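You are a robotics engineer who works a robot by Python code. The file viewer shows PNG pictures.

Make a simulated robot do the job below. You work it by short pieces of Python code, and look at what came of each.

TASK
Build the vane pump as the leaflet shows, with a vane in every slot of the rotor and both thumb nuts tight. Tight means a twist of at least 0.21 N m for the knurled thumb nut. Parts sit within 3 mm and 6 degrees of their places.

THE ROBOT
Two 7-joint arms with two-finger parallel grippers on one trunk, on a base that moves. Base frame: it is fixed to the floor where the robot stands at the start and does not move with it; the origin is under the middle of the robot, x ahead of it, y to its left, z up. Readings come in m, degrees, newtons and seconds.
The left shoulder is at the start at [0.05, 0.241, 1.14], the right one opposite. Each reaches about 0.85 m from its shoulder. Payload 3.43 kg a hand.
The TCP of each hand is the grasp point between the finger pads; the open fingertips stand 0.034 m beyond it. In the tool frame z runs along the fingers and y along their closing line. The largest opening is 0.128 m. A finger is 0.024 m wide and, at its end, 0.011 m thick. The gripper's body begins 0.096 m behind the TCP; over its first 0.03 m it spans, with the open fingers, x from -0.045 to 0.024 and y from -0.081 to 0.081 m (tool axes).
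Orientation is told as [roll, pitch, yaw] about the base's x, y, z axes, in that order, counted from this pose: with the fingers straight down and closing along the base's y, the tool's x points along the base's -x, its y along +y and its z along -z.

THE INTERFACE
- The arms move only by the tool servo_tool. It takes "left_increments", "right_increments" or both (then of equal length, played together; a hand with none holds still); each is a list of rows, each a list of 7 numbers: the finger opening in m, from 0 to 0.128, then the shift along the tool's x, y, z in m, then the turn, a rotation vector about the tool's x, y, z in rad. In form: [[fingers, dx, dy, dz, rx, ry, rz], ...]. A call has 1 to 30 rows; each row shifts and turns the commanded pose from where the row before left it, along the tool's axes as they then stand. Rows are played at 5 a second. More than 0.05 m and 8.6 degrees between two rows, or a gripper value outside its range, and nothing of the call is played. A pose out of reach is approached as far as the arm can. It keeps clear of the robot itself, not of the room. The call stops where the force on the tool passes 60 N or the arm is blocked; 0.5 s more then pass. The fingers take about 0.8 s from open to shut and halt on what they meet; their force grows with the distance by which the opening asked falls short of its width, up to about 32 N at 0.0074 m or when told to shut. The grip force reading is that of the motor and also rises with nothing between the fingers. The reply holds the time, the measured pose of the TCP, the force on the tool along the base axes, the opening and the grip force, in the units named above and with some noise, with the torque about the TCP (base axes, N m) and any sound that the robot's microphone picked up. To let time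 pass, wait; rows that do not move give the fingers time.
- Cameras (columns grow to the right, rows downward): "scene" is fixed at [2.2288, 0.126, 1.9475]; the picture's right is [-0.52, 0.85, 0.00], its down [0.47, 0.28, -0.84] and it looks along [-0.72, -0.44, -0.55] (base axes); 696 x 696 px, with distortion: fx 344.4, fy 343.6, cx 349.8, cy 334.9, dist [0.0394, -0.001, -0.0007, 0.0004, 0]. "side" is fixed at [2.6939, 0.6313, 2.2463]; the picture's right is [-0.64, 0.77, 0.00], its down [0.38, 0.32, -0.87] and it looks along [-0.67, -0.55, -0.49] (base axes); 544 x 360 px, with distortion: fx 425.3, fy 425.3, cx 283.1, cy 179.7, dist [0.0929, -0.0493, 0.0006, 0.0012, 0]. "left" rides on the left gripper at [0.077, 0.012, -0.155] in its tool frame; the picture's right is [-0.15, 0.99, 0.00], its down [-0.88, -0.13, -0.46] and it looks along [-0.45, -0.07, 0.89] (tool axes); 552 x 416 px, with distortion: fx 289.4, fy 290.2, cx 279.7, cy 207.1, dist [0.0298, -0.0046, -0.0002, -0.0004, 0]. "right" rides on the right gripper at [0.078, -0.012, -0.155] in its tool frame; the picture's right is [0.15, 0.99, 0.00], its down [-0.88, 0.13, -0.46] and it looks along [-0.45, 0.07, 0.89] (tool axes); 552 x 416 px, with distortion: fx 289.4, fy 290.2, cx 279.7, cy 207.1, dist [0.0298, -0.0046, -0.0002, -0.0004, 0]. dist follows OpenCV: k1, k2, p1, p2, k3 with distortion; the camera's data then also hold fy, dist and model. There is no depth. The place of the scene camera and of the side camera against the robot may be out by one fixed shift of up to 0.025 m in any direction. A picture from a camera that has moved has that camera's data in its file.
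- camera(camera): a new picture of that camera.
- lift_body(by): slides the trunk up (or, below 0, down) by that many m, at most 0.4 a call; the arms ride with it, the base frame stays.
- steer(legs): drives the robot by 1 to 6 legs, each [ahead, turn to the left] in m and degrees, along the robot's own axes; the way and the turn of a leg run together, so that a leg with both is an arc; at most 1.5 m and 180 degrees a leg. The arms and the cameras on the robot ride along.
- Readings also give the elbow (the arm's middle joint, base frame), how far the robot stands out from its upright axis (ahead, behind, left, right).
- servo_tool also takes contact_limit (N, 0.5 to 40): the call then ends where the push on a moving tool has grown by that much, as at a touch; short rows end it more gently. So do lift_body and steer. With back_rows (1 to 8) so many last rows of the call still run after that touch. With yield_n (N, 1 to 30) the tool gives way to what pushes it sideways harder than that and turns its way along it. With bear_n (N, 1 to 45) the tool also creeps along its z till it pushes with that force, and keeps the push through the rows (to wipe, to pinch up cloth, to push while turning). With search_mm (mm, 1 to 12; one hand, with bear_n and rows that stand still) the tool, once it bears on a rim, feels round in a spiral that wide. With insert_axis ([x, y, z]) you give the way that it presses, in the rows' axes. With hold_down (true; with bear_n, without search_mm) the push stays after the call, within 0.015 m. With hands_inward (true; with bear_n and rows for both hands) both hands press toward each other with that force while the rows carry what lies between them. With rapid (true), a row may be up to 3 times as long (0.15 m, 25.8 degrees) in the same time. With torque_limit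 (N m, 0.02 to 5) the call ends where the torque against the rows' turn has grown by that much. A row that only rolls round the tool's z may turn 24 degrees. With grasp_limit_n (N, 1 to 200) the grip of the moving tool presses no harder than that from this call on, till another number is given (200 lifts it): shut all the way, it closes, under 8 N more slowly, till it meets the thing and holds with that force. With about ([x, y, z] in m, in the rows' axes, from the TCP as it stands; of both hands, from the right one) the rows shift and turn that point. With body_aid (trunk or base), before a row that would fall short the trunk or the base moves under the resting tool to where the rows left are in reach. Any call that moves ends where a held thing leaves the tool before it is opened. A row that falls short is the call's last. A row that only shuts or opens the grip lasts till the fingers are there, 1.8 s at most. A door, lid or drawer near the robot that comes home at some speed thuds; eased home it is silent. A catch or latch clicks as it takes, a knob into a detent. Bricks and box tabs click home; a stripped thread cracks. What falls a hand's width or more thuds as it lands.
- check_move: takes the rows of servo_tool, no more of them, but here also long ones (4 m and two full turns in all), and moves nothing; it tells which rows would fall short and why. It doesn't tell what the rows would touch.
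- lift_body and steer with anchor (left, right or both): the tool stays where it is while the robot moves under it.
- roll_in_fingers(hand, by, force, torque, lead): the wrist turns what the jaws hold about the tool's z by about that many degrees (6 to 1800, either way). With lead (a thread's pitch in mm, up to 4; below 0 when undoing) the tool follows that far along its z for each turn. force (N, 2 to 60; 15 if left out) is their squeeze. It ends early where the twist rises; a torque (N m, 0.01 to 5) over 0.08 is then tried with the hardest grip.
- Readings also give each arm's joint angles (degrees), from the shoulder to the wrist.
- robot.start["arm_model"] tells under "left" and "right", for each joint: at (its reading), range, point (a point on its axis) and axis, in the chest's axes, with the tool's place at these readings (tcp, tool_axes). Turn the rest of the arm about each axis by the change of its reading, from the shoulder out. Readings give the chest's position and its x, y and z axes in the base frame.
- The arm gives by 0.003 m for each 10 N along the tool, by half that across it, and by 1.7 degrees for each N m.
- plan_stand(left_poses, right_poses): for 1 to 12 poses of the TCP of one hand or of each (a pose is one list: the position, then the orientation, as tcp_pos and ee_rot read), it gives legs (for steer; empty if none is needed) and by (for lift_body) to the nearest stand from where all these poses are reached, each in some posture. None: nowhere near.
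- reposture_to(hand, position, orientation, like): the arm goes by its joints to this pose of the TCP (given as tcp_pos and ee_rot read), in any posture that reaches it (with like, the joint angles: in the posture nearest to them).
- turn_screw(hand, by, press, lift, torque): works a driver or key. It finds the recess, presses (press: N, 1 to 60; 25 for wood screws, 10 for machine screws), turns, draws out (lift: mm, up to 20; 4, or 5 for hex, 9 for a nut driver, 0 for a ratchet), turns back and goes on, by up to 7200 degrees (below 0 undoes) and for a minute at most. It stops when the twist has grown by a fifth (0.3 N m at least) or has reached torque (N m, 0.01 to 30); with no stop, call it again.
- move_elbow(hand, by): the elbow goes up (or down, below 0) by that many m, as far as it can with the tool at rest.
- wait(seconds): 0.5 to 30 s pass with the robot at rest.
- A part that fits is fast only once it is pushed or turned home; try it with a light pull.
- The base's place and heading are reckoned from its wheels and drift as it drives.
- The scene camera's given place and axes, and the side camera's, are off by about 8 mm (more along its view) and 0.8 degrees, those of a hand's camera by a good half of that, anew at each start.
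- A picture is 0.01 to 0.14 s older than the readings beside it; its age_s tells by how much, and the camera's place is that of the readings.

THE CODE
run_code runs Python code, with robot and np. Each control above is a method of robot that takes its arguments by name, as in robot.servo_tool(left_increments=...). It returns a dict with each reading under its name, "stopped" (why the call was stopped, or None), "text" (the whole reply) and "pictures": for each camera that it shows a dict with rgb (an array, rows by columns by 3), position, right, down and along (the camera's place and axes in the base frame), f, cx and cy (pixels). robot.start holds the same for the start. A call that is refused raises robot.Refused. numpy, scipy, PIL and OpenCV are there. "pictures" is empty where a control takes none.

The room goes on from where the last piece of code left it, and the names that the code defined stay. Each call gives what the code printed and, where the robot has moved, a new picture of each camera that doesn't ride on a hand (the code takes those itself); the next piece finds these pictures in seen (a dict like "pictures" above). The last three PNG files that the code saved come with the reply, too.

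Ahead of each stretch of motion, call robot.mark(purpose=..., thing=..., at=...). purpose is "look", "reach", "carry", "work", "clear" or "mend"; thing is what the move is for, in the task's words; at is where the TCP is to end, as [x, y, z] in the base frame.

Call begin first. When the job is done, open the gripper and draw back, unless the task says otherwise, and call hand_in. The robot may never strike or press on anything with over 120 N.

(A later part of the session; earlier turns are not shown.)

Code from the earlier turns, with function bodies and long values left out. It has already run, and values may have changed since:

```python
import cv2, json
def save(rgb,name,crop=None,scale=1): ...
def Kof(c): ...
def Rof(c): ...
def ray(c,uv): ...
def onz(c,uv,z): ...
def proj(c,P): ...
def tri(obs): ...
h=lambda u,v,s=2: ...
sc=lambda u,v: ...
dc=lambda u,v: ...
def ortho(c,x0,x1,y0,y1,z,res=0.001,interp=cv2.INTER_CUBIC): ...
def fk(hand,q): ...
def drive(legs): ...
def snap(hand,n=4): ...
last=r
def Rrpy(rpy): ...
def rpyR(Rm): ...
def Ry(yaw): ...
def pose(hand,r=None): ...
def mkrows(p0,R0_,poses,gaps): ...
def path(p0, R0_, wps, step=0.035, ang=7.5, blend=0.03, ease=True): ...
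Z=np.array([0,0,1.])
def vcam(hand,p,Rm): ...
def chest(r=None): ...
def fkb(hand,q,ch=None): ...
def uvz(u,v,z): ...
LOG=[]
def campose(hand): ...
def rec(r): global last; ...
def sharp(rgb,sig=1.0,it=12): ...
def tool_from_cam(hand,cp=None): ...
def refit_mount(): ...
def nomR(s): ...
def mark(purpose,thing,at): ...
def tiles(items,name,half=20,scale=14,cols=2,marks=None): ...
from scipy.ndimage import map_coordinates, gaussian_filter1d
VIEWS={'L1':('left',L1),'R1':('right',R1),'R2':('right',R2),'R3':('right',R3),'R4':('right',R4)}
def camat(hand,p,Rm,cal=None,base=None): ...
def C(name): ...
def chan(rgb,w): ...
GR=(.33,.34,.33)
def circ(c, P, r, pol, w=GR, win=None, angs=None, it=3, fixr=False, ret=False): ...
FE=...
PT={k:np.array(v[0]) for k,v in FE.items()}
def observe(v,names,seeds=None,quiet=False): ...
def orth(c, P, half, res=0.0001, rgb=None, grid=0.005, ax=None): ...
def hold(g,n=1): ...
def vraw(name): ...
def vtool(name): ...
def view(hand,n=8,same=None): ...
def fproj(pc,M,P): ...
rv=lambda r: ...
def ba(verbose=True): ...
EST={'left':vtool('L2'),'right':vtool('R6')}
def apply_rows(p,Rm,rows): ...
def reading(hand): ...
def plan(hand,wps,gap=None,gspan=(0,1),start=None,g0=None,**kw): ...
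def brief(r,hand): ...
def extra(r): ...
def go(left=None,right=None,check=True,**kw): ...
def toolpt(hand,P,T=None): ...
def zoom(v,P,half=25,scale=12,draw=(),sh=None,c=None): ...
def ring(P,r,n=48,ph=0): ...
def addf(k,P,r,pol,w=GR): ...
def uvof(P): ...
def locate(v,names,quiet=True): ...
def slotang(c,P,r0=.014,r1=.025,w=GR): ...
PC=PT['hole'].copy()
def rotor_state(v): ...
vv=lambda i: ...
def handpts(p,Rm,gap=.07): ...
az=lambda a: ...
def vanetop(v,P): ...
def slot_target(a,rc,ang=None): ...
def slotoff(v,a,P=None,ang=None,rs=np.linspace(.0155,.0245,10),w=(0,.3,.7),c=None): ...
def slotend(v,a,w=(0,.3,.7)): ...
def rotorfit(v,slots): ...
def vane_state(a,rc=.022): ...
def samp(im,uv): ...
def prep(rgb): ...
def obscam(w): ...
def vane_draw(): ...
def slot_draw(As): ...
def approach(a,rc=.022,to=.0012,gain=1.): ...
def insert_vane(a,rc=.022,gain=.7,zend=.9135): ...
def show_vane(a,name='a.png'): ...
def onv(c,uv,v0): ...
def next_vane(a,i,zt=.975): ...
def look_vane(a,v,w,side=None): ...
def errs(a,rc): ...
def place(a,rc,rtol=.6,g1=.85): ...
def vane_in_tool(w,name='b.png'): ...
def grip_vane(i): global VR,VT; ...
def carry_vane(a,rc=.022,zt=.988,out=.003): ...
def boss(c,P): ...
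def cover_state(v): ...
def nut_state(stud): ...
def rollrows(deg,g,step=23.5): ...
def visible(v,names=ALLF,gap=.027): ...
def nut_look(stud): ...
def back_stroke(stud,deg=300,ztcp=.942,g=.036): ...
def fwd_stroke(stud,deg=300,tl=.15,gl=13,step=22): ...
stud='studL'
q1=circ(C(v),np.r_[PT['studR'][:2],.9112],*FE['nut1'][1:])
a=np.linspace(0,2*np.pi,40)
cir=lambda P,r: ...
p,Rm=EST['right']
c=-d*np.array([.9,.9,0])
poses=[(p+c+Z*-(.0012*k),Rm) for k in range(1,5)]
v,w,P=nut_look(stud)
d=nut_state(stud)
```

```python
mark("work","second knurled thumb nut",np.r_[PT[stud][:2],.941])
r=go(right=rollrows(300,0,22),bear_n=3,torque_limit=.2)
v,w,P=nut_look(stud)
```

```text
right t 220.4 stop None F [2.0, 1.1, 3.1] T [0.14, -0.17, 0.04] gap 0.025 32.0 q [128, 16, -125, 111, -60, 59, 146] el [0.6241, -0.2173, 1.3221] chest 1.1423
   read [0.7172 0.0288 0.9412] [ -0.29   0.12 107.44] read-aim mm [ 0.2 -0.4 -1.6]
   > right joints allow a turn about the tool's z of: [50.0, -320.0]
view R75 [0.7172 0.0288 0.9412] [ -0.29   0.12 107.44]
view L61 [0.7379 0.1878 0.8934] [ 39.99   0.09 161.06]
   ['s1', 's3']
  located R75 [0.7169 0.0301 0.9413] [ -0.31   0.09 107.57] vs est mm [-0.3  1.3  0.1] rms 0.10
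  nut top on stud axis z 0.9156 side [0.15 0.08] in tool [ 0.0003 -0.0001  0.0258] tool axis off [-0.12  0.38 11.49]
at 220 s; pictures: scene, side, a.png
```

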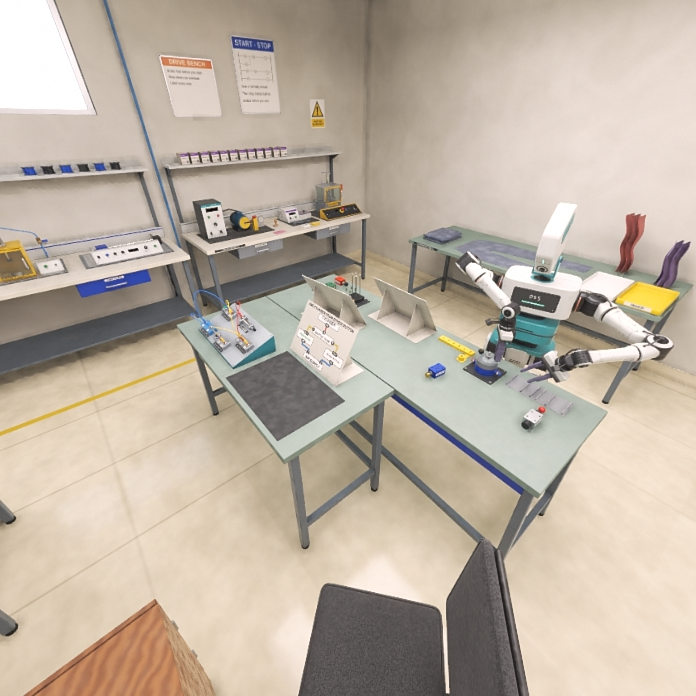

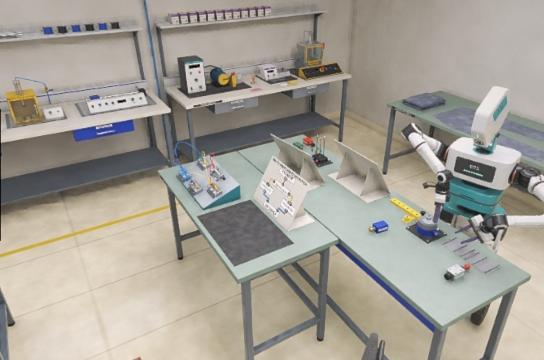

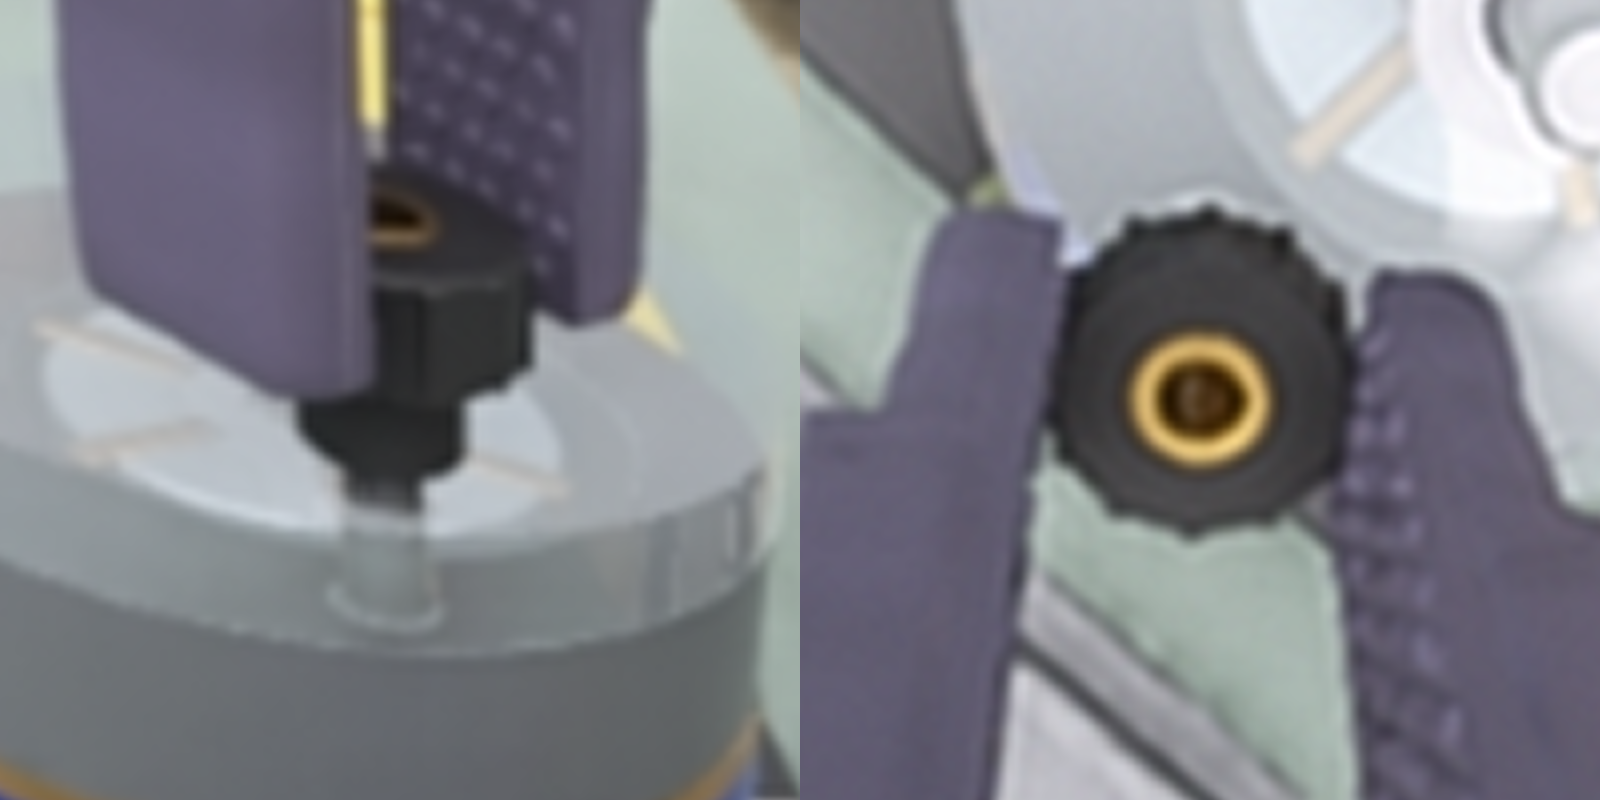

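```python
v,w,P=back_stroke(stud,ztcp=.9422)
assert abs(P[2]-.9156)<.002 and np.linalg.norm((P-PT[stud])[:2])<.001
r,(v,w,P)=fwd_stroke(stud)
```

```text
right t 224.3 stop None F [0.9, -0.5, 0.4] T [0.03, -0.05, 0.0] gap 0.0363 0.2 q [104, 26, -98, 111, -80, 83, -146] el [0.6545, -0.2664, 1.2084] chest 1.1417
   read [0.7169 0.0287 0.9404] [-0.17 -0.18 48.17] read-aim mm [-0.1 -1.3 -1.8]
   > right joints allow a turn about the tool's z of: [350.0, -20.0]
view R76 [0.7169 0.0287 0.9404] [-0.17 -0.18 48.17]
view L62 [0.7379 0.1879 0.8934] [ 39.99   0.09 161.06]
   ['s2', 's4']
  located R76 [0.7165 0.0294 0.9414] [-0.15 -0.18 48.17] vs est mm [-0.4 -0.7 -0.8] rms 0.04
  nut top on stud axis z 0.9158 side [ 0.1  -0.07] in tool [-0.0006 -0.0003  0.0258] tool axis off [-0.36 -0.39 11.53]
right t 225.6 stop None F [0.7, 0.0, -0.6] T [-0.01, -0.02, -0.01] gap 0.0268 12.4 q [104, 26, -98, 111, -80, 83, -146] el [0.6545, -0.2664, 1.2084] chest 1.1417
   read [0.7162 0.0277 0.9414] [-0.13 -0.14 47.81] read-aim mm [-0.4 -1.7 -0. ]
   > right joints allow a turn about the tool's z of: [350.0, -20.0]
right t 228.9 stop None F [4.8, -0.3, 1.3] T [-0.01, 0.0, 0.02] gap 0.0268 12.5 q [118, 22, -114, 111, -69, 70, 151] el [0.6413, -0.2465, 1.2724] chest 1.1417
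   read [0.7166 0.0281 0.9397] [ -0.07   0.33 107.67] read-aim mm [ 0.1 -1.3 -1.7]
   > right joints allow a turn about the tool's z of: [50.0, -320.0]
view R77 [0.7166 0.0281 0.9397] [ -0.07   0.33 107.67]
view L63 [0.7382 0.188  0.8928] [ 39.97   0.08 161.05]
   ['s1', 's3']
  located R77 [0.7171 0.0292 0.9397] [ -0.11   0.31 107.78] vs est mm [0.5 1.1 0.1] rms 0.08
  nut top on stud axis z 0.9145 side [0. 0.] in tool [-0.0009 -0.      0.0258] tool axis off [ 0.33 -0.55  9.91]
at 229 s; pictures: scene, side, a.png
```

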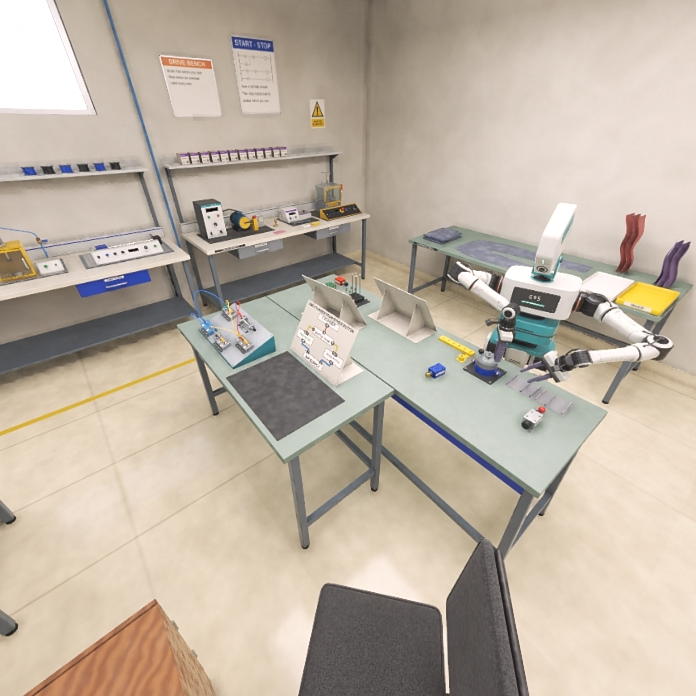

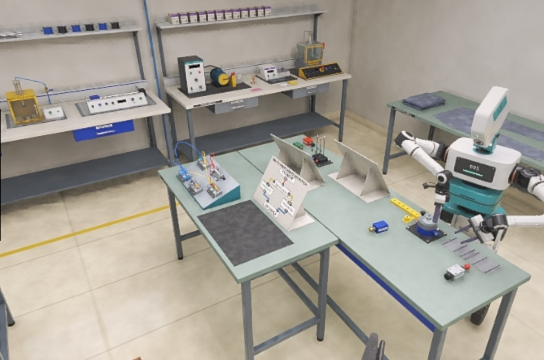

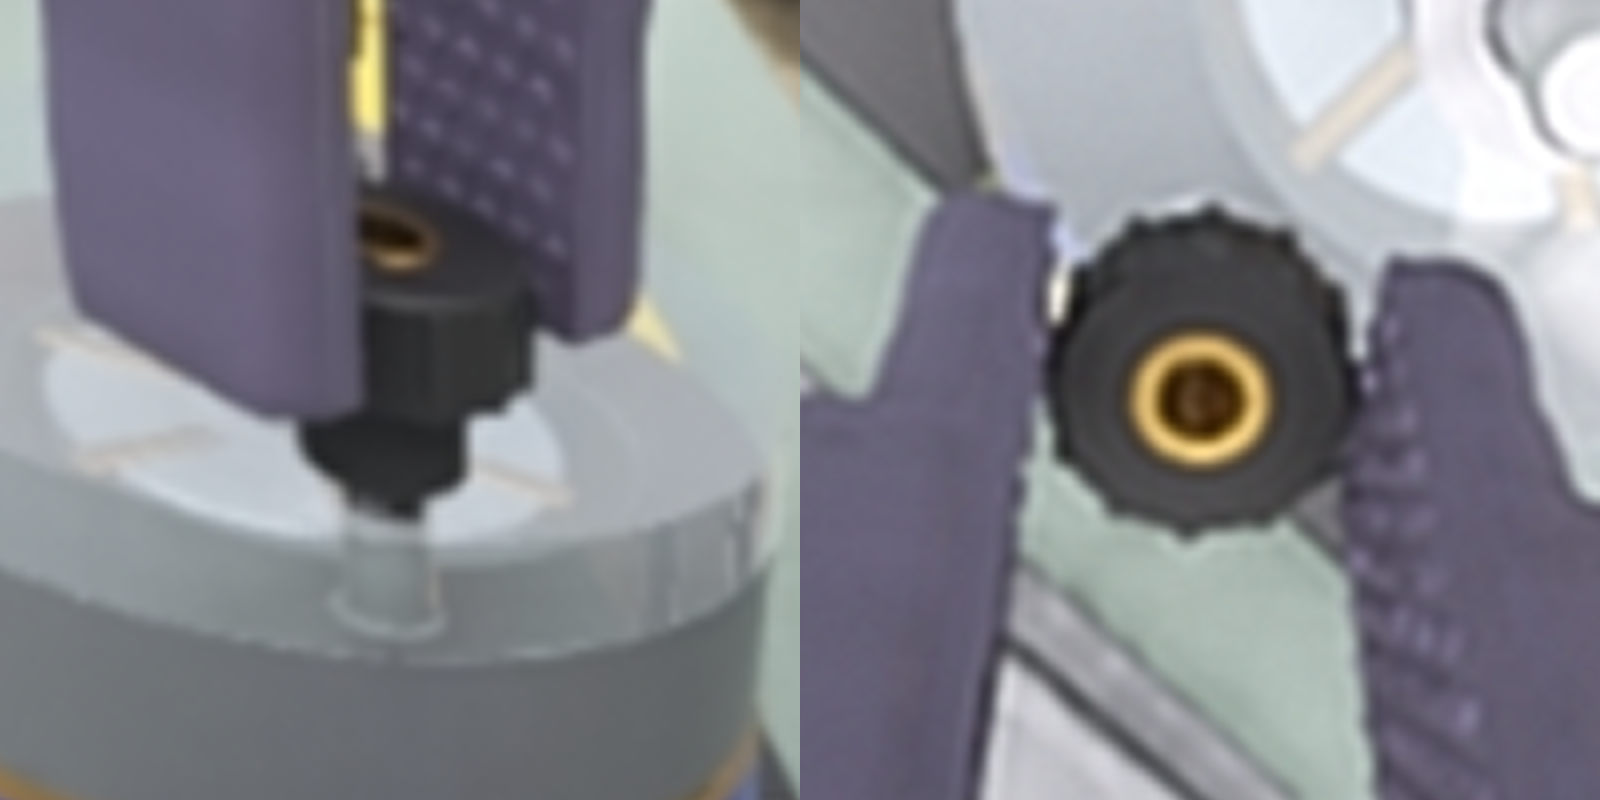

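```python
for i in range(2):
    z0=P[2]
    v,w,P=back_stroke(stud,ztcp=.9427)
    assert abs(P[2]-z0)<.002 and np.linalg.norm((P-PT[stud])[:2])<.001 and not last['stopped']
    r,(v,w,P)=fwd_stroke(stud)
    if r['stopped']: break
```

```text
right t 232.6 stop None F [-0.1, 0.4, -0.4] T [0.0, -0.02, 0.02] gap 0.0355 0.1 q [99, 26, -93, 111, -82, 88, -145] el [0.6592, -0.2664, 1.1825] chest 1.1423
   read [0.7162 0.0287 0.9419] [ 0.14 -0.02 48.08] read-aim mm [-0.8 -1.1 -0.8]
   > right joints allow a turn about the tool's z of: [350.0, -20.0]
view R78 [0.7162 0.0287 0.9419] [ 0.14 -0.02 48.08]
view L64 [0.7381 0.188  0.893 ] [ 39.91   0.1  161.15]
   ['s2', 's4']
  located R78 [0.7167 0.0293 0.9421] [ 0.14 -0.04 48.15] vs est mm [-0.3 -0.5 -0.6] rms 0.05
  nut top on stud axis z 0.9149 side [ 0.15 -0.09] in tool [ 0.0001 -0.0004  0.0258] tool axis off [-0.32 -0.4  12.28]
right t 233.8 stop None F [1.5, -1.0, 0.4] T [0.04, -0.01, 0.03] gap 0.0273 10.3 q [99, 26, -93, 111, -82, 88, -145] el [0.659, -0.2652, 1.185] chest 1.1423
   read [0.7165 0.0287 0.9417] [-0.06  0.02 48.14] read-aim mm [-0.2 -0.7 -0.4]
   > right joints allow a turn about the tool's z of: [350.0, -20.0]
right t 237.3 stop None F [3.5, -0.4, 0.4] T [0.0, -0.03, 0.05] gap 0.0273 10.6 q [108, 25, -103, 111, -77, 80, 154] el [0.6514, -0.2619, 1.226] chest 1.1423
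   read [0.7168 0.0279 0.9403] [ -0.43   0.22 107.71] read-aim mm [ 0.1 -1.5 -1.8]
   > right joints allow a turn about the tool's z of: [20.0, -320.0]
view R79 [0.7168 0.0279 0.9403] [ -0.43   0.22 107.71]
view L65 [0.7382 0.188  0.8928] [ 39.97   0.08 161.1 ]
   ['s1', 's3']
  located R79 [0.7171 0.029  0.941 ] [ -0.45   0.2  107.79] vs est mm [0.3 1.1 0.7] rms 0.07
  nut top on stud axis z 0.9131 side [0.03 0.02] in tool [ 0.0001 -0.0002  0.0258] tool axis off [ 0.44 -0.64 11.15]
right t 241.0 stop None F [-0.2, -0.5, 0.2] T [-0.01, 0.0, -0.01] gap 0.0354 0.0 q [95, 26, -89, 111, -85, 92, -144] el [0.6619, -0.2642, 1.1673] chest 1.1446
   read [0.7165 0.0295 0.9424] [-0.4   0.11 48.25] read-aim mm [-0.4 -0.2 -0.3]
   > right joints allow a turn about the tool's z of: [320.0, -20.0]
view R80 [0.7165 0.0295 0.9424] [-0.4   0.11 48.25]
view L66 [0.738 0.188 0.893] [ 39.96   0.09 161.1 ]
   ['s2', 's4']
  located R80 [0.716  0.0308 0.9429] [-0.37  0.1  48.27] vs est mm [-0.9  1.1  0.2] rms 0.04
  nut top on stud axis z 0.9142 side [ 0.16 -0.11] in tool [ 0.0013 -0.0018  0.0258] tool axis off [-1.28  0.61 13.1 ]
right t 241.9 stop None F [1.0, -0.3, 0.0] T [0.03, 0.02, 0.0] gap 0.026 8.5 q [95, 26, -89, 111, -85, 92, -144] el [0.6618, -0.2647, 1.1678] chest 1.1446
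   read [0.7165 0.0283 0.9426] [-0.43  0.08 47.8 ] read-aim mm [-0.5 -1.5 -0.4]
   > right joints allow a turn about the tool's z of: [320.0, -20.0]
right t 245.3 stop None F [0.7, -0.5, 3.8] T [-0.01, -0.01, 0.04] gap 0.0258 11.9 q [100, 26, -95, 111, -82, 87, 155] el [0.6598, -0.2656, 1.1922] chest 1.1446
   read [0.7162 0.029  0.941 ] [ -0.09   0.36 107.68] read-aim mm [-0.8 -0.9 -1.9]
   > right joints allow a turn about the tool's z of: [20.0, -320.0]
view R81 [0.7162 0.029  0.941 ] [ -0.09   0.36 107.68]
view L67 [0.738  0.1881 0.893 ] [ 39.96   0.1  161.1 ]
   ['s1', 's3']
  located R81 [0.7171 0.0296 0.9414] [ -0.13   0.35 107.77] vs est mm [0.9 0.7 0.4] rms 0.07
  nut top on stud axis z 0.9124 side [0.11 0.05] in tool [ 0.0012 -0.0003  0.0258] tool axis off [ 0.17 -0.14 11.57]
at 245 s; pictures: scene, side, a.png
```

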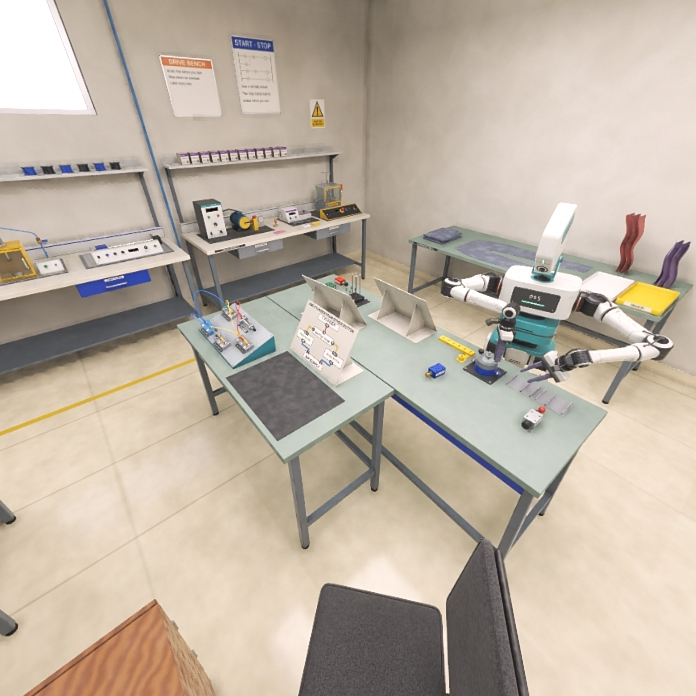

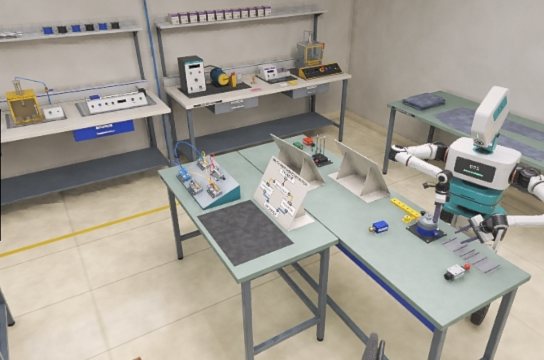

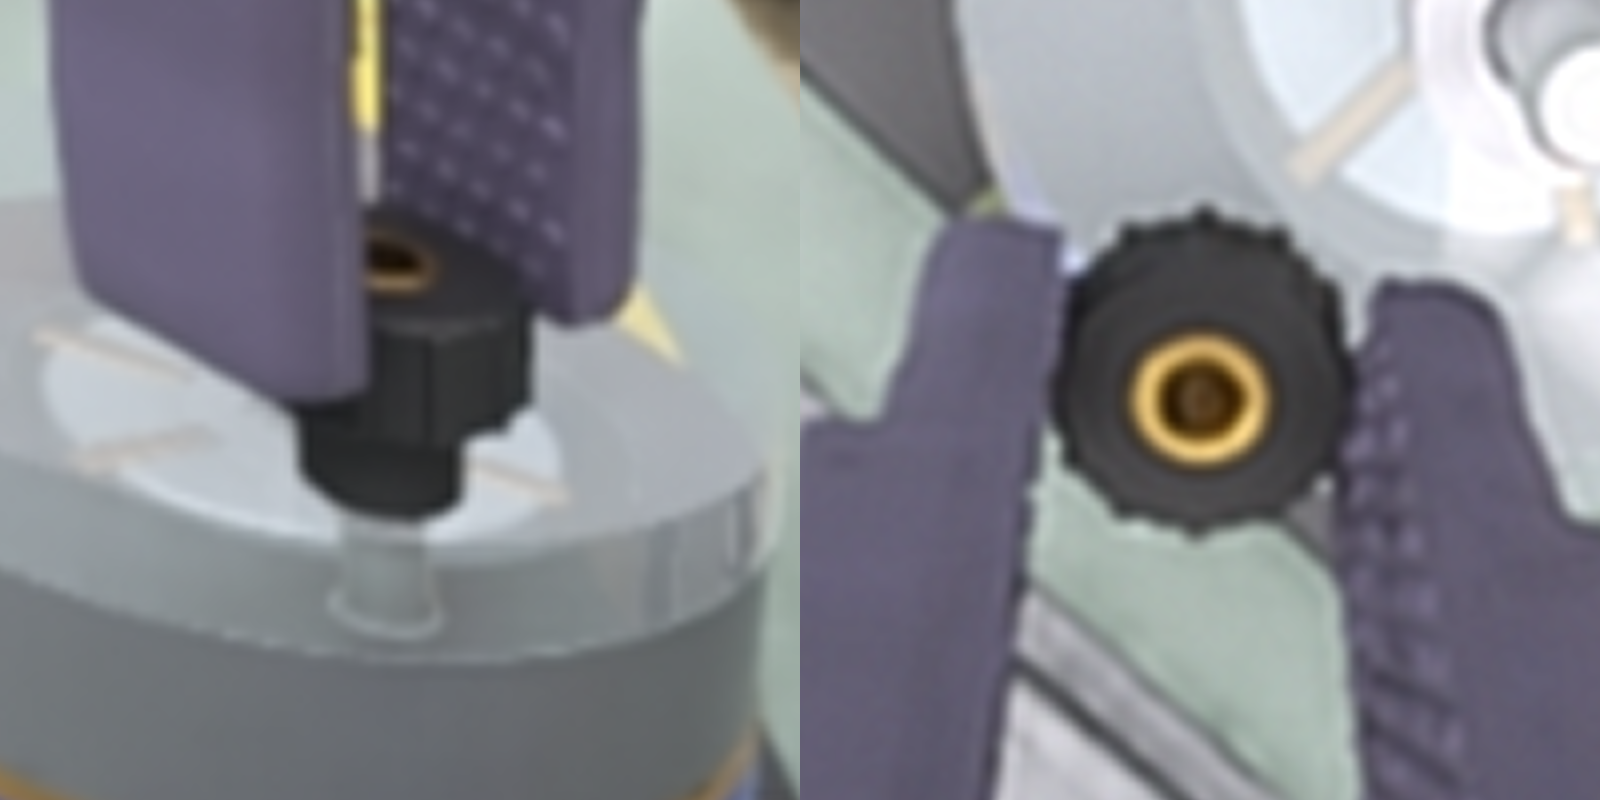

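```python
z0=P[2]
v,w,P=back_stroke(stud,deg=305,ztcp=.9422)
assert abs(P[2]-z0)<.002 and np.linalg.norm((P-PT[stud])[:2])<.001 and not last['stopped']
T0=last['right_torque']
p,Rm=EST['right'];d=PT[stud]-(p+Rm@[0,0,.03]);d[2]=.9412-p[2];print('trim',d*1e3)
go(right=[[0,*map(float,Rm.T@d),0,0,0]]+hold(0,3),grasp_limit_n=13)
r=go(right=rollrows(200,0,22.3)+rollrows(100,0,12.5),bear_n=2,torque_limit=.15)
v,w,P=nut_look(stud)
```

```text
right t 249.2 stop None F [0.3, 0.3, -0.4] T [0.0, 0.04, -0.05] gap 0.0365 0.0 q [91, 26, -85, 111, -87, 94, -150] el [0.6622, -0.2687, 1.1515] chest 1.1464
   read [0.7172 0.028  0.9414] [-0.04 -0.   52.94] read-aim mm [ 0.1 -1.6 -0.8]
   > right joints allow a turn about the tool's z of: [320.0, -20.0]
view R82 [0.7172 0.028  0.9414] [-0.04 -0.   52.94]
view L68 [0.7379 0.1879 0.8928] [ 39.97   0.08 161.09]
   ['s2', 's4']
  located R82 [0.7168 0.029  0.9416] [-0.02 -0.01 52.98] vs est mm [-0.4 -0.6 -0.6] rms 0.04
  nut top on stud axis z 0.9131 side [ 0.16 -0.08] in tool [ 0.0004 -0.0002  0.0258] tool axis off [-0.11 -0.75 11.78]
trim [ 0.344   0.6738 -0.416 ]
right t 251.0 stop None F [0.3, 0.5, -0.7] T [-0.02, 0.01, -0.01] gap 0.0268 11.4 q [91, 26, -85, 111, -87, 94, -149] el [0.6638, -0.2666, 1.1518] chest 1.1464
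   read [0.7174 0.0289 0.9411] [-0.08  0.02 52.89] read-aim mm [ 0.3 -0.8 -0.1]
   > right joints allow a turn about the tool's z of: [320.0, -20.0]
right t 254.9 stop stopped in row 16 (right hand): the torque grew by the amount asked; the commanded pose is now the measured one F [-1.3, -0.3, 0.3] T [-0.05, 0.07, -0.01] gap 0.0263 11.6 q [92, 26, -87, 111, -87, 93, 122] el [0.6615, -0.2652, 1.1559] chest 1.1464
   read [0.7167 0.0291 0.9402] [  0.21   0.18 141.91] read-aim mm [-0.4 -0.6 -1. ]
   > right joints allow a turn about the tool's z of: [50.0, -290.0]
   > stopped in row 16 (right hand): the torque grew by the amount asked; the commanded pose is now the measured one
view R83 [0.7167 0.0291 0.9402] [  0.21   0.18 141.91]
view L69 [0.738  0.188  0.8929] [ 39.96   0.09 161.1 ]
   ['s3', 's4', 'holder']
  located R83 [0.7168 0.0301 0.9399] [  0.17   0.17 142.  ] vs est mm [ 0.2  1.  -0.3] rms 0.05
  nut top on stud axis z 0.9108 side [0.02 0.05] in tool [ 0.0018 -0.0002  0.0258] tool axis off [-0.36  0.22 10.09]
at 255 s; pictures: scene, side, a.png
```

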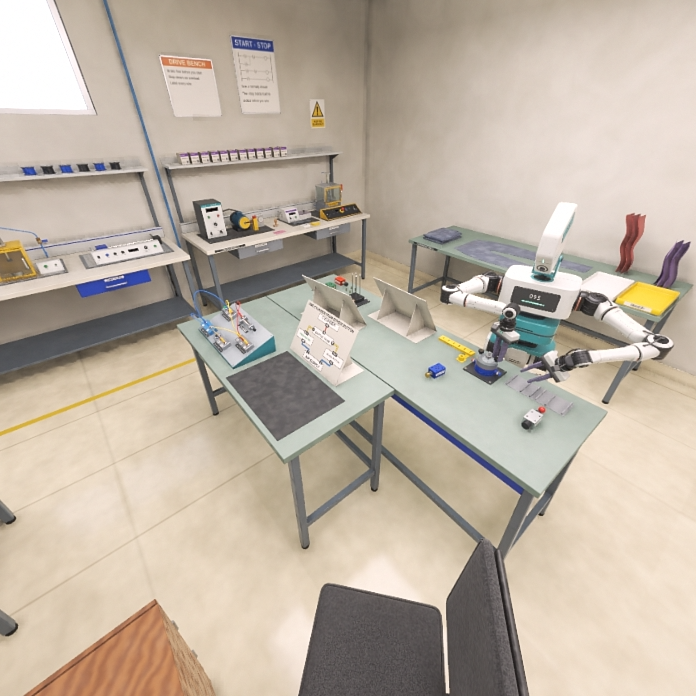

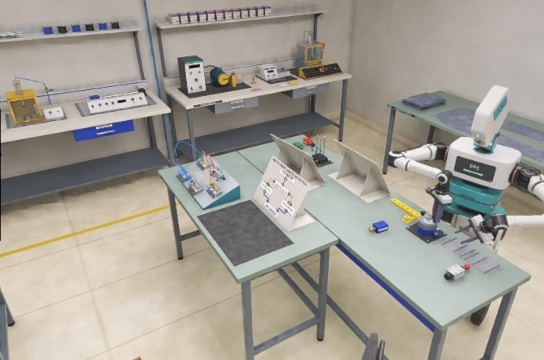

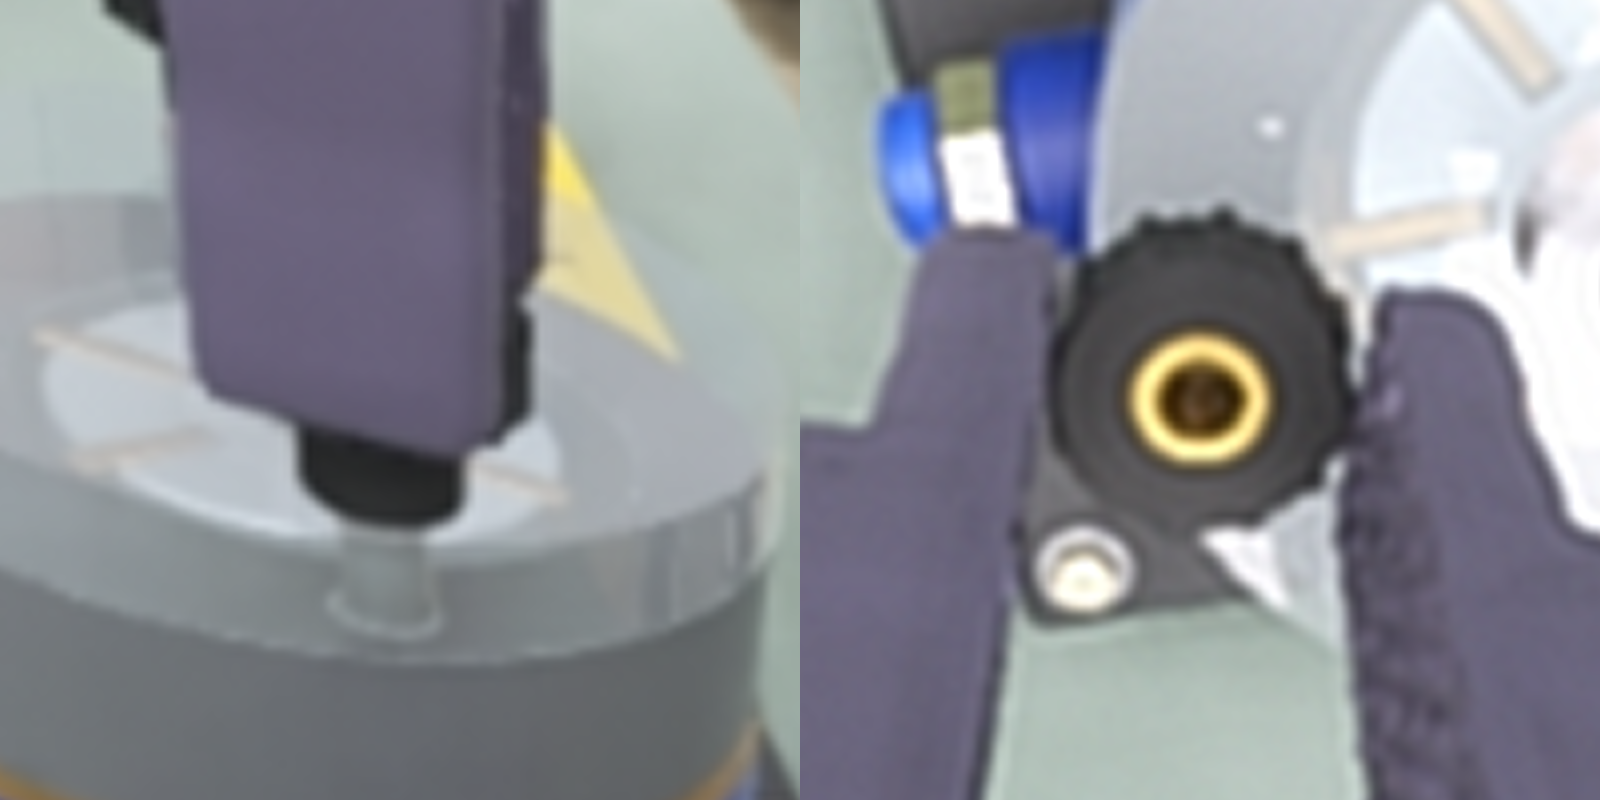

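```python
for r_,_ in LOG:
    if 'right_tcp_pos' in r_ and 180<r_['t']<202: print(r_['t'],r_['right_ee_rot'],r_['right_torque'],r_['right_ft_force'],r_['right_finger_gap'],r_['right_grip_force'],r_['stopped'])
def ribang(v,stud,z=.9112):
    c=C(v);Pq=circ(c,np.r_[PT[stud][:2],z],*FE['nut1'][1:])[0]
    img=chan(c['rgb'],GR);a=np.radians(np.arange(0,360,1.));D=np.c_[np.cos(a),np.sin(a),0*a]
    rs=np.linspace(.010,.016,61);uv=proj(c,(Pq+D[:,None,:]*rs[None,:,None]).reshape(-1,3))
    I=map_coordinates(img,[uv[:,1],uv[:,0]],order=3).reshape(360,-1)
    return I.T
def polar(vs,stud):
    im=np.vstack([ribang(k,stud) for k in vs]);im=np.clip((im/im.max())**.6*255,0,255).astype(np.uint8)
    return cv2.cvtColor(cv2.resize(im,None,fx=4,fy=2.5,interpolation=cv2.INTER_CUBIC),cv2.COLOR_GRAY2RGB)
save(polar(['R63','R64','R65','R66'],'studR'),'a.png')
```

```text
181.2 [0.0, 0.2, 96.4] [-0.03, 0.01, -0.01] [-0.2, 0.6, 0.1] 0.0273 10.5 None
185.1 [0.0, 0.2, 36.6] [-0.03, -0.03, 0.0] [-0.2, -0.6, -0.1] 0.0349 0.1 None
186.4 [-0.1, 0.2, 36.3] [0.01, 0.0, 0.0] [0.1, -0.6, 1.0] 0.0256 12.4 None
189.7 [-0.1, 0.1, 139.1] [0.02, 0.07, -0.08] [-0.8, 0.6, 0.7] 0.0254 11.6 stopped in row 14 (right hand): the torque grew by the amount asked; the commanded pose is now the measured one
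190.4 [-0.1, 0.0, 139.1] [-0.08, 0.04, -0.01] [-1.2, 2.4, 0.2] 0.0253 30.4 None
193.5 [-0.2, 0.2, 129.4] [-0.02, 0.0, 0.2] [0.6, -0.5, 0.7] 0.0248 30.7 None
195.9 [-0.5, 0.2, 121.1] [0.0, -0.2, -0.04] [-0.5, -0.6, 0.2] 0.0251 30.7 stopped in row 5 (right hand): the torque grew by the amount asked; the commanded pose is now the measured one
196.9 [-0.5, 0.2, 120.9] [0.04, -0.17, -0.06] [-0.1, 0.4, 0.5] 0.0251 30.7 stopped in row 3 (right hand): the torque grew by the amount asked; the commanded pose is now the measured one
197.8 [-0.5, 0.2, 120.9] [-0.02, -0.02, 0.05] [-0.4, 0.9, 0.6] 0.0362 0.0 None
199.9 [0.1, 0.2, 156.2] [0.01, 0.0, 0.0] [0.4, 0.9, -0.3] 0.0362 0.0 None
201.3 [0.2, 0.1, 156.1] [-0.03, 0.01, -0.01] [-0.9, 0.4, 0.6] 0.0362 0.2 None
at 255 s; pictures: a.png
```

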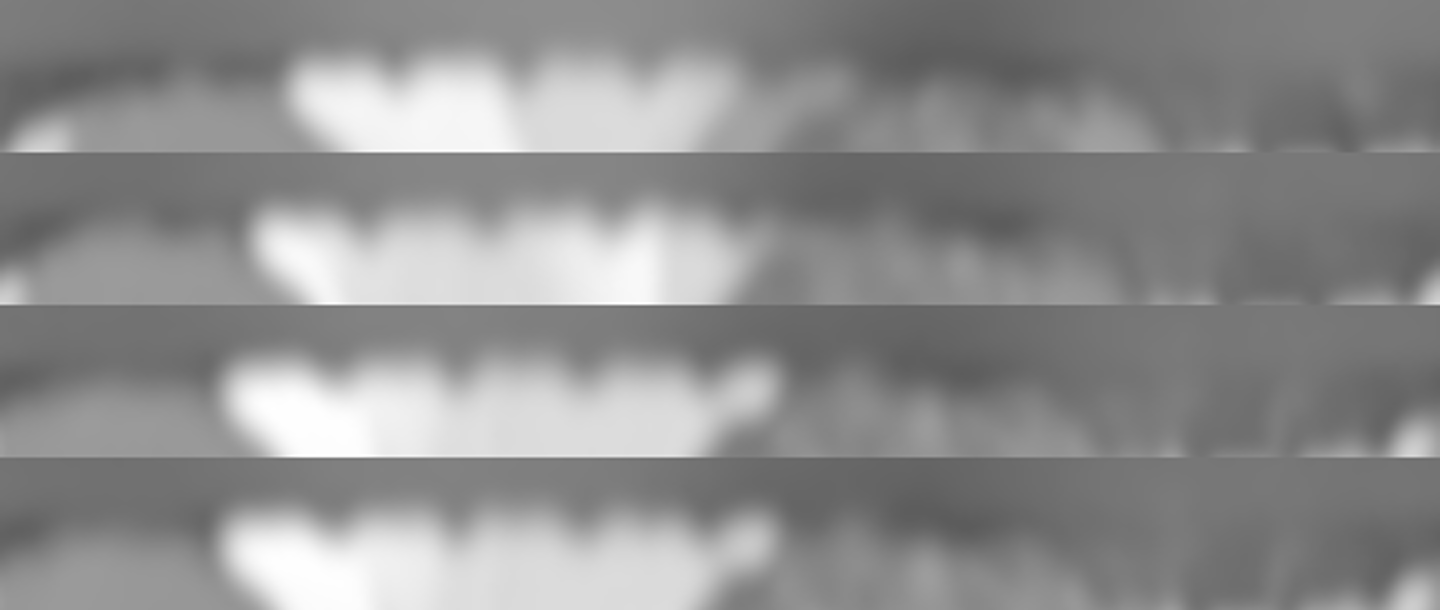

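```python
mark("work","second knurled thumb nut",EST['right'][0])
r0=go(right=hold(0,3),grasp_limit_n=200)
r=go(right=rollrows(17,0,2)+hold(0,3),torque_limit=.42)
print(r['text'])
v,w,P=nut_look(stud)
save(polar(['R83',v],stud),'b.png')
```

```text
right t 255.6 stop None F [-0.5, -0.3, 0.8] T [-0.01, -0.08, 0.01] gap 0.026 30.4 q [92, 26, -87, 111, -87, 93, 122] el [0.6615, -0.2652, 1.1559] chest 1.1464
   read [0.7166 0.0291 0.9403] [  0.2    0.18 141.98] read-aim mm [-0.2 -1.   0.3]
   > right joints allow a turn about the tool's z of: [50.0, -290.0]
right t 260.5 stop stopped in row 9 (right hand): the torque grew by the amount asked; the commanded pose is now the measured one F [-0.9, 0.2, -0.2] T [-0.02, -0.07, -0.01] gap 0.026 30.4 q [92, 26, -87, 111, -87, 93, 137] el [0.6624, -0.2639, 1.1591] chest 1.1464
   read [0.7166 0.0291 0.9395] [ -0.01   0.16 126.77] read-aim mm [-0.2 -1.  -0.5]
   > right joints allow a turn about the tool's z of: [30.0, -300.0]
   > stopped in row 9 (right hand): the torque grew by the amount asked; the commanded pose is now the measured one
t: 260.5
left_tcp_pos: [0.738, 0.1871, 0.8933]
left_ee_rot: [40.0, 0.1, 161.1]
left_ft_force: [0.1, -0.2, -0.1]
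left_torque: [0.03, 0.01, -0.01]
left_finger_gap: 0.0462
left_grip_force: 0.1
left_joint angles: [79.3, 52.1, -89.7, 106.3, -63.5, 62.0, 26.7]
left_elbow: [0.6021, 0.569, 1.1087]
right_tcp_pos: [0.7177, 0.0294, 0.939]
right_ee_rot: [0.0, 0.2, 126.9]
right_ft_force: [-0.9, 0.2, -0.2]
right_torque: [-0.02, -0.07, -0.01]
right_finger_gap: 0.026
right_grip_force: 30.4
right_joint angles: [92.3, 25.9, -86.9, 111.0, -86.7, 93.2, 136.8]
right_elbow: [0.6624, -0.2639, 1.1591]
right joints allow a turn about the tool's z of: [30.0, -300.0]
trunk travel left (down, up): [-0.317, 0.084]
robot x, y, heading: [0.3379, 0.1019, -1.8]
stands out: [0.525, 0.28, 0.535, 0.414]
chest position: [0.3363, 0.1036, 1.1464]
chest axes: [[0.9995, -0.0308, 0.0], [0.0308, 0.9995, 0.0], [0.0, 0.0, 1.0]]
stopped in row 9 (right hand): the torque grew by the amount asked; the commanded pose is now the measured one
view R84 [0.7166 0.0291 0.9395] [ -0.01   0.16 126.77]
view L70 [0.738  0.188  0.8929] [ 39.96   0.09 161.1 ]
   ['s3', 's4', 'holder']
  located R84 [0.7169 0.0301 0.9398] [ -0.02   0.16 126.8 ] vs est mm [0.3 1.  0.4] rms 0.06
  nut top on stud axis z 0.9108 side [-0.01 -0.01] in tool [ 0.0018 -0.0002  0.0258] tool axis off [-0.29  0.23  9.99]
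at 261 s; pictures: scene, side, a.png, b.png
```

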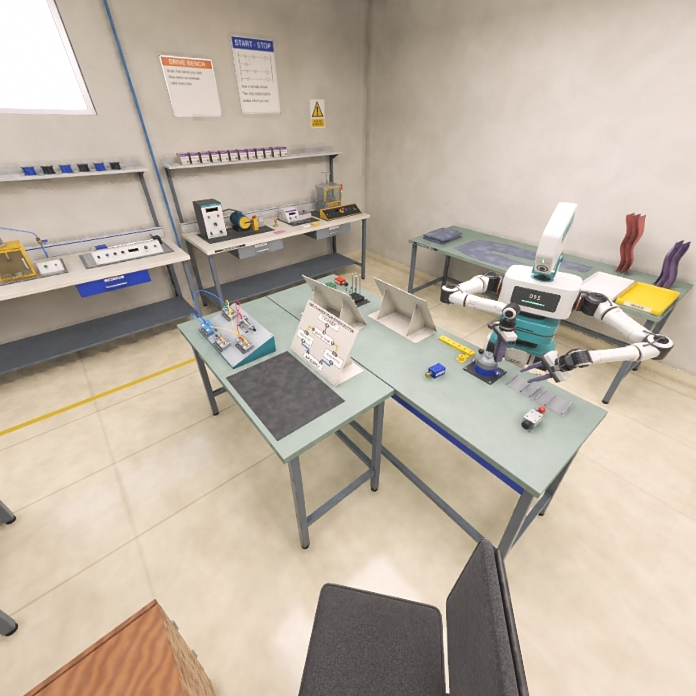

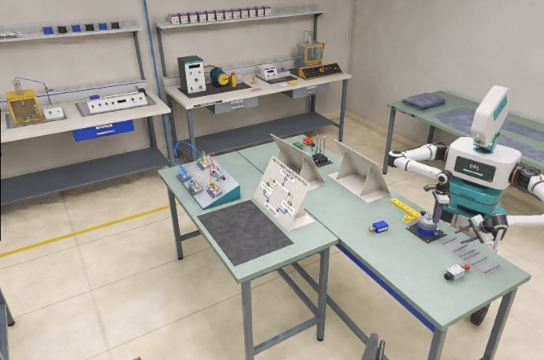

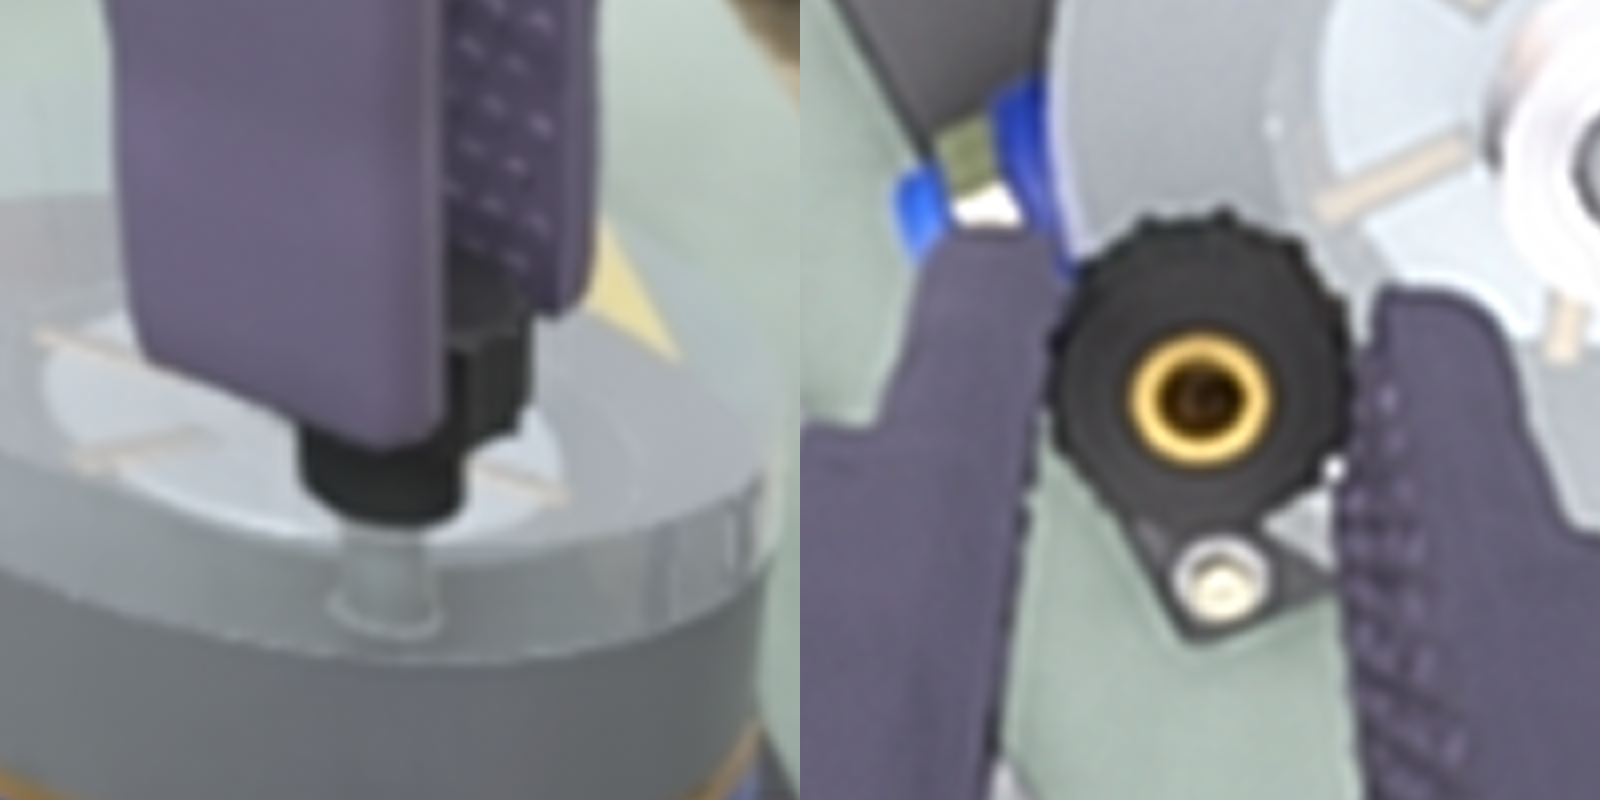

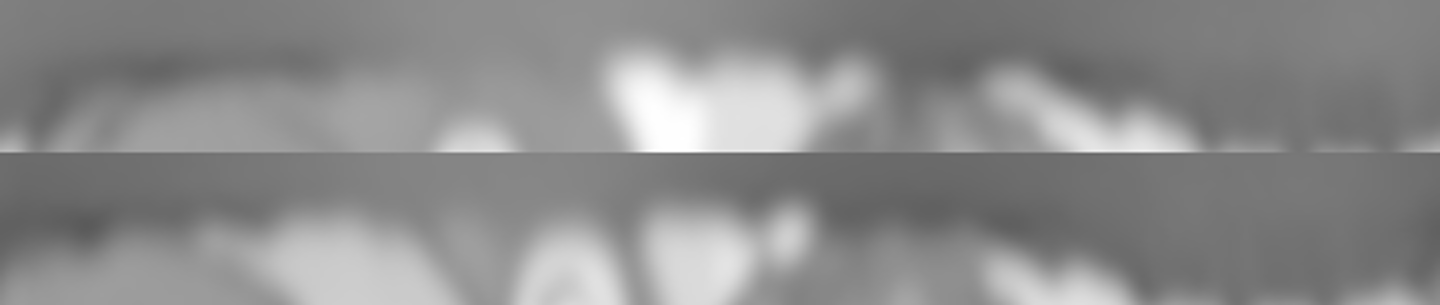

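```python
p,Rm=EST['right'];tg=np.array([.645,-.06,1.03])
rr=hold(.033)+plan('right',[(p+Z*.055,Rm),(tg,Rm)],gap=.05,g0=.033,gspan=(.5,1),blend=.02,step=.03)
pl,Rl=EST['left'];tl_=pl+np.array([0,.05,.06])
ll=hold(.046)+plan('left',[(tl_,Rl)],step=.013)
print(len(rr),len(ll),[x[0] for x in rr])
pp,RR=p,Rm
for x in rr:
    pp,RR=apply_rows(pp,RR,[x]);print(pp,x[0],'d shaft %.3f'%np.linalg.norm((pp-PC)[:2]))
mark("clear","second knurled thumb nut",tg)
r=go(left=ll,right=rr)
v=view('right');w=view('left')
fs=visible(v,gap=.05);print(fs);locate(v,fs)
save(np.hstack([VIEWS[w][1]['rgb'],VIEWS[v][1]['rgb']]),'b.png')
save(np.hstack([np.rot90(zoom(w,np.r_[PC[:2],.87],80,5,sh=(.9,10))),zoom(v,np.r_[PC[:2],.88],80,5,sh=(.9,10))]),'a.png')
```

```text
8 9 [0.033, 0.033, 0.033, 0.033, 0.05, 0.05, 0.05, 0.05]
[0.7169 0.0301 0.9398] 0.033 d shaft 0.043
[0.7169 0.0301 0.9544] 0.033 d shaft 0.043
[0.7163 0.0293 0.983 ] 0.033 d shaft 0.042
[0.706  0.0165 1.0001] 0.033 d shaft 0.028
[ 0.6886 -0.0053  1.0087] 0.05 d shaft 0.016
[ 0.6712 -0.0272  1.0172] 0.05 d shaft 0.036
[ 0.6537 -0.0491  1.0257] 0.05 d shaft 0.063
[ 0.645 -0.06   1.03 ] 0.05 d shaft 0.076
left t 263.3 stop None F [0.2, 0.8, 0.5] T [0.03, 0.01, 0.0] gap 0.0462 0.2 q [84, 60, -85, 108, -57, 72, 25] el [0.573, 0.5973, 1.129] chest 1.1464
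   read [0.7373 0.2384 0.9527] [ 39.99   0.16 161.14] read-aim mm [-0.8  1.  -0.6]
right t 263.3 stop None F [0.3, 0.5, 0.5] T [0.01, 0.01, 0.03] gap 0.0498 0.1 q [101, 45, -75, 129, -70, 102, 138] el [0.6015, -0.3525, 1.1955] chest 1.1464
   read [ 0.6446 -0.0633  1.0291] [ -0.24   0.21 126.79] read-aim mm [-0.4 -3.3 -0.9]
   > left joints allow a turn about the tool's z of: [200.0, -170.0]
   > right joints allow a turn about the tool's z of: [40.0, -310.0]
view R85 [ 0.6446 -0.0633  1.0291] [ -0.24   0.21 126.79]
view L71 [0.7373 0.2384 0.9527] [ 39.99   0.16 161.14]
['s1', 's3', 's4', 'holder']
  located R85 [ 0.6448 -0.0618  1.0301] [ -0.27   0.18 126.84] vs est mm [0.2 1.5 1. ] rms 0.08
at 263 s; pictures: scene, side, b.png, a.png
```

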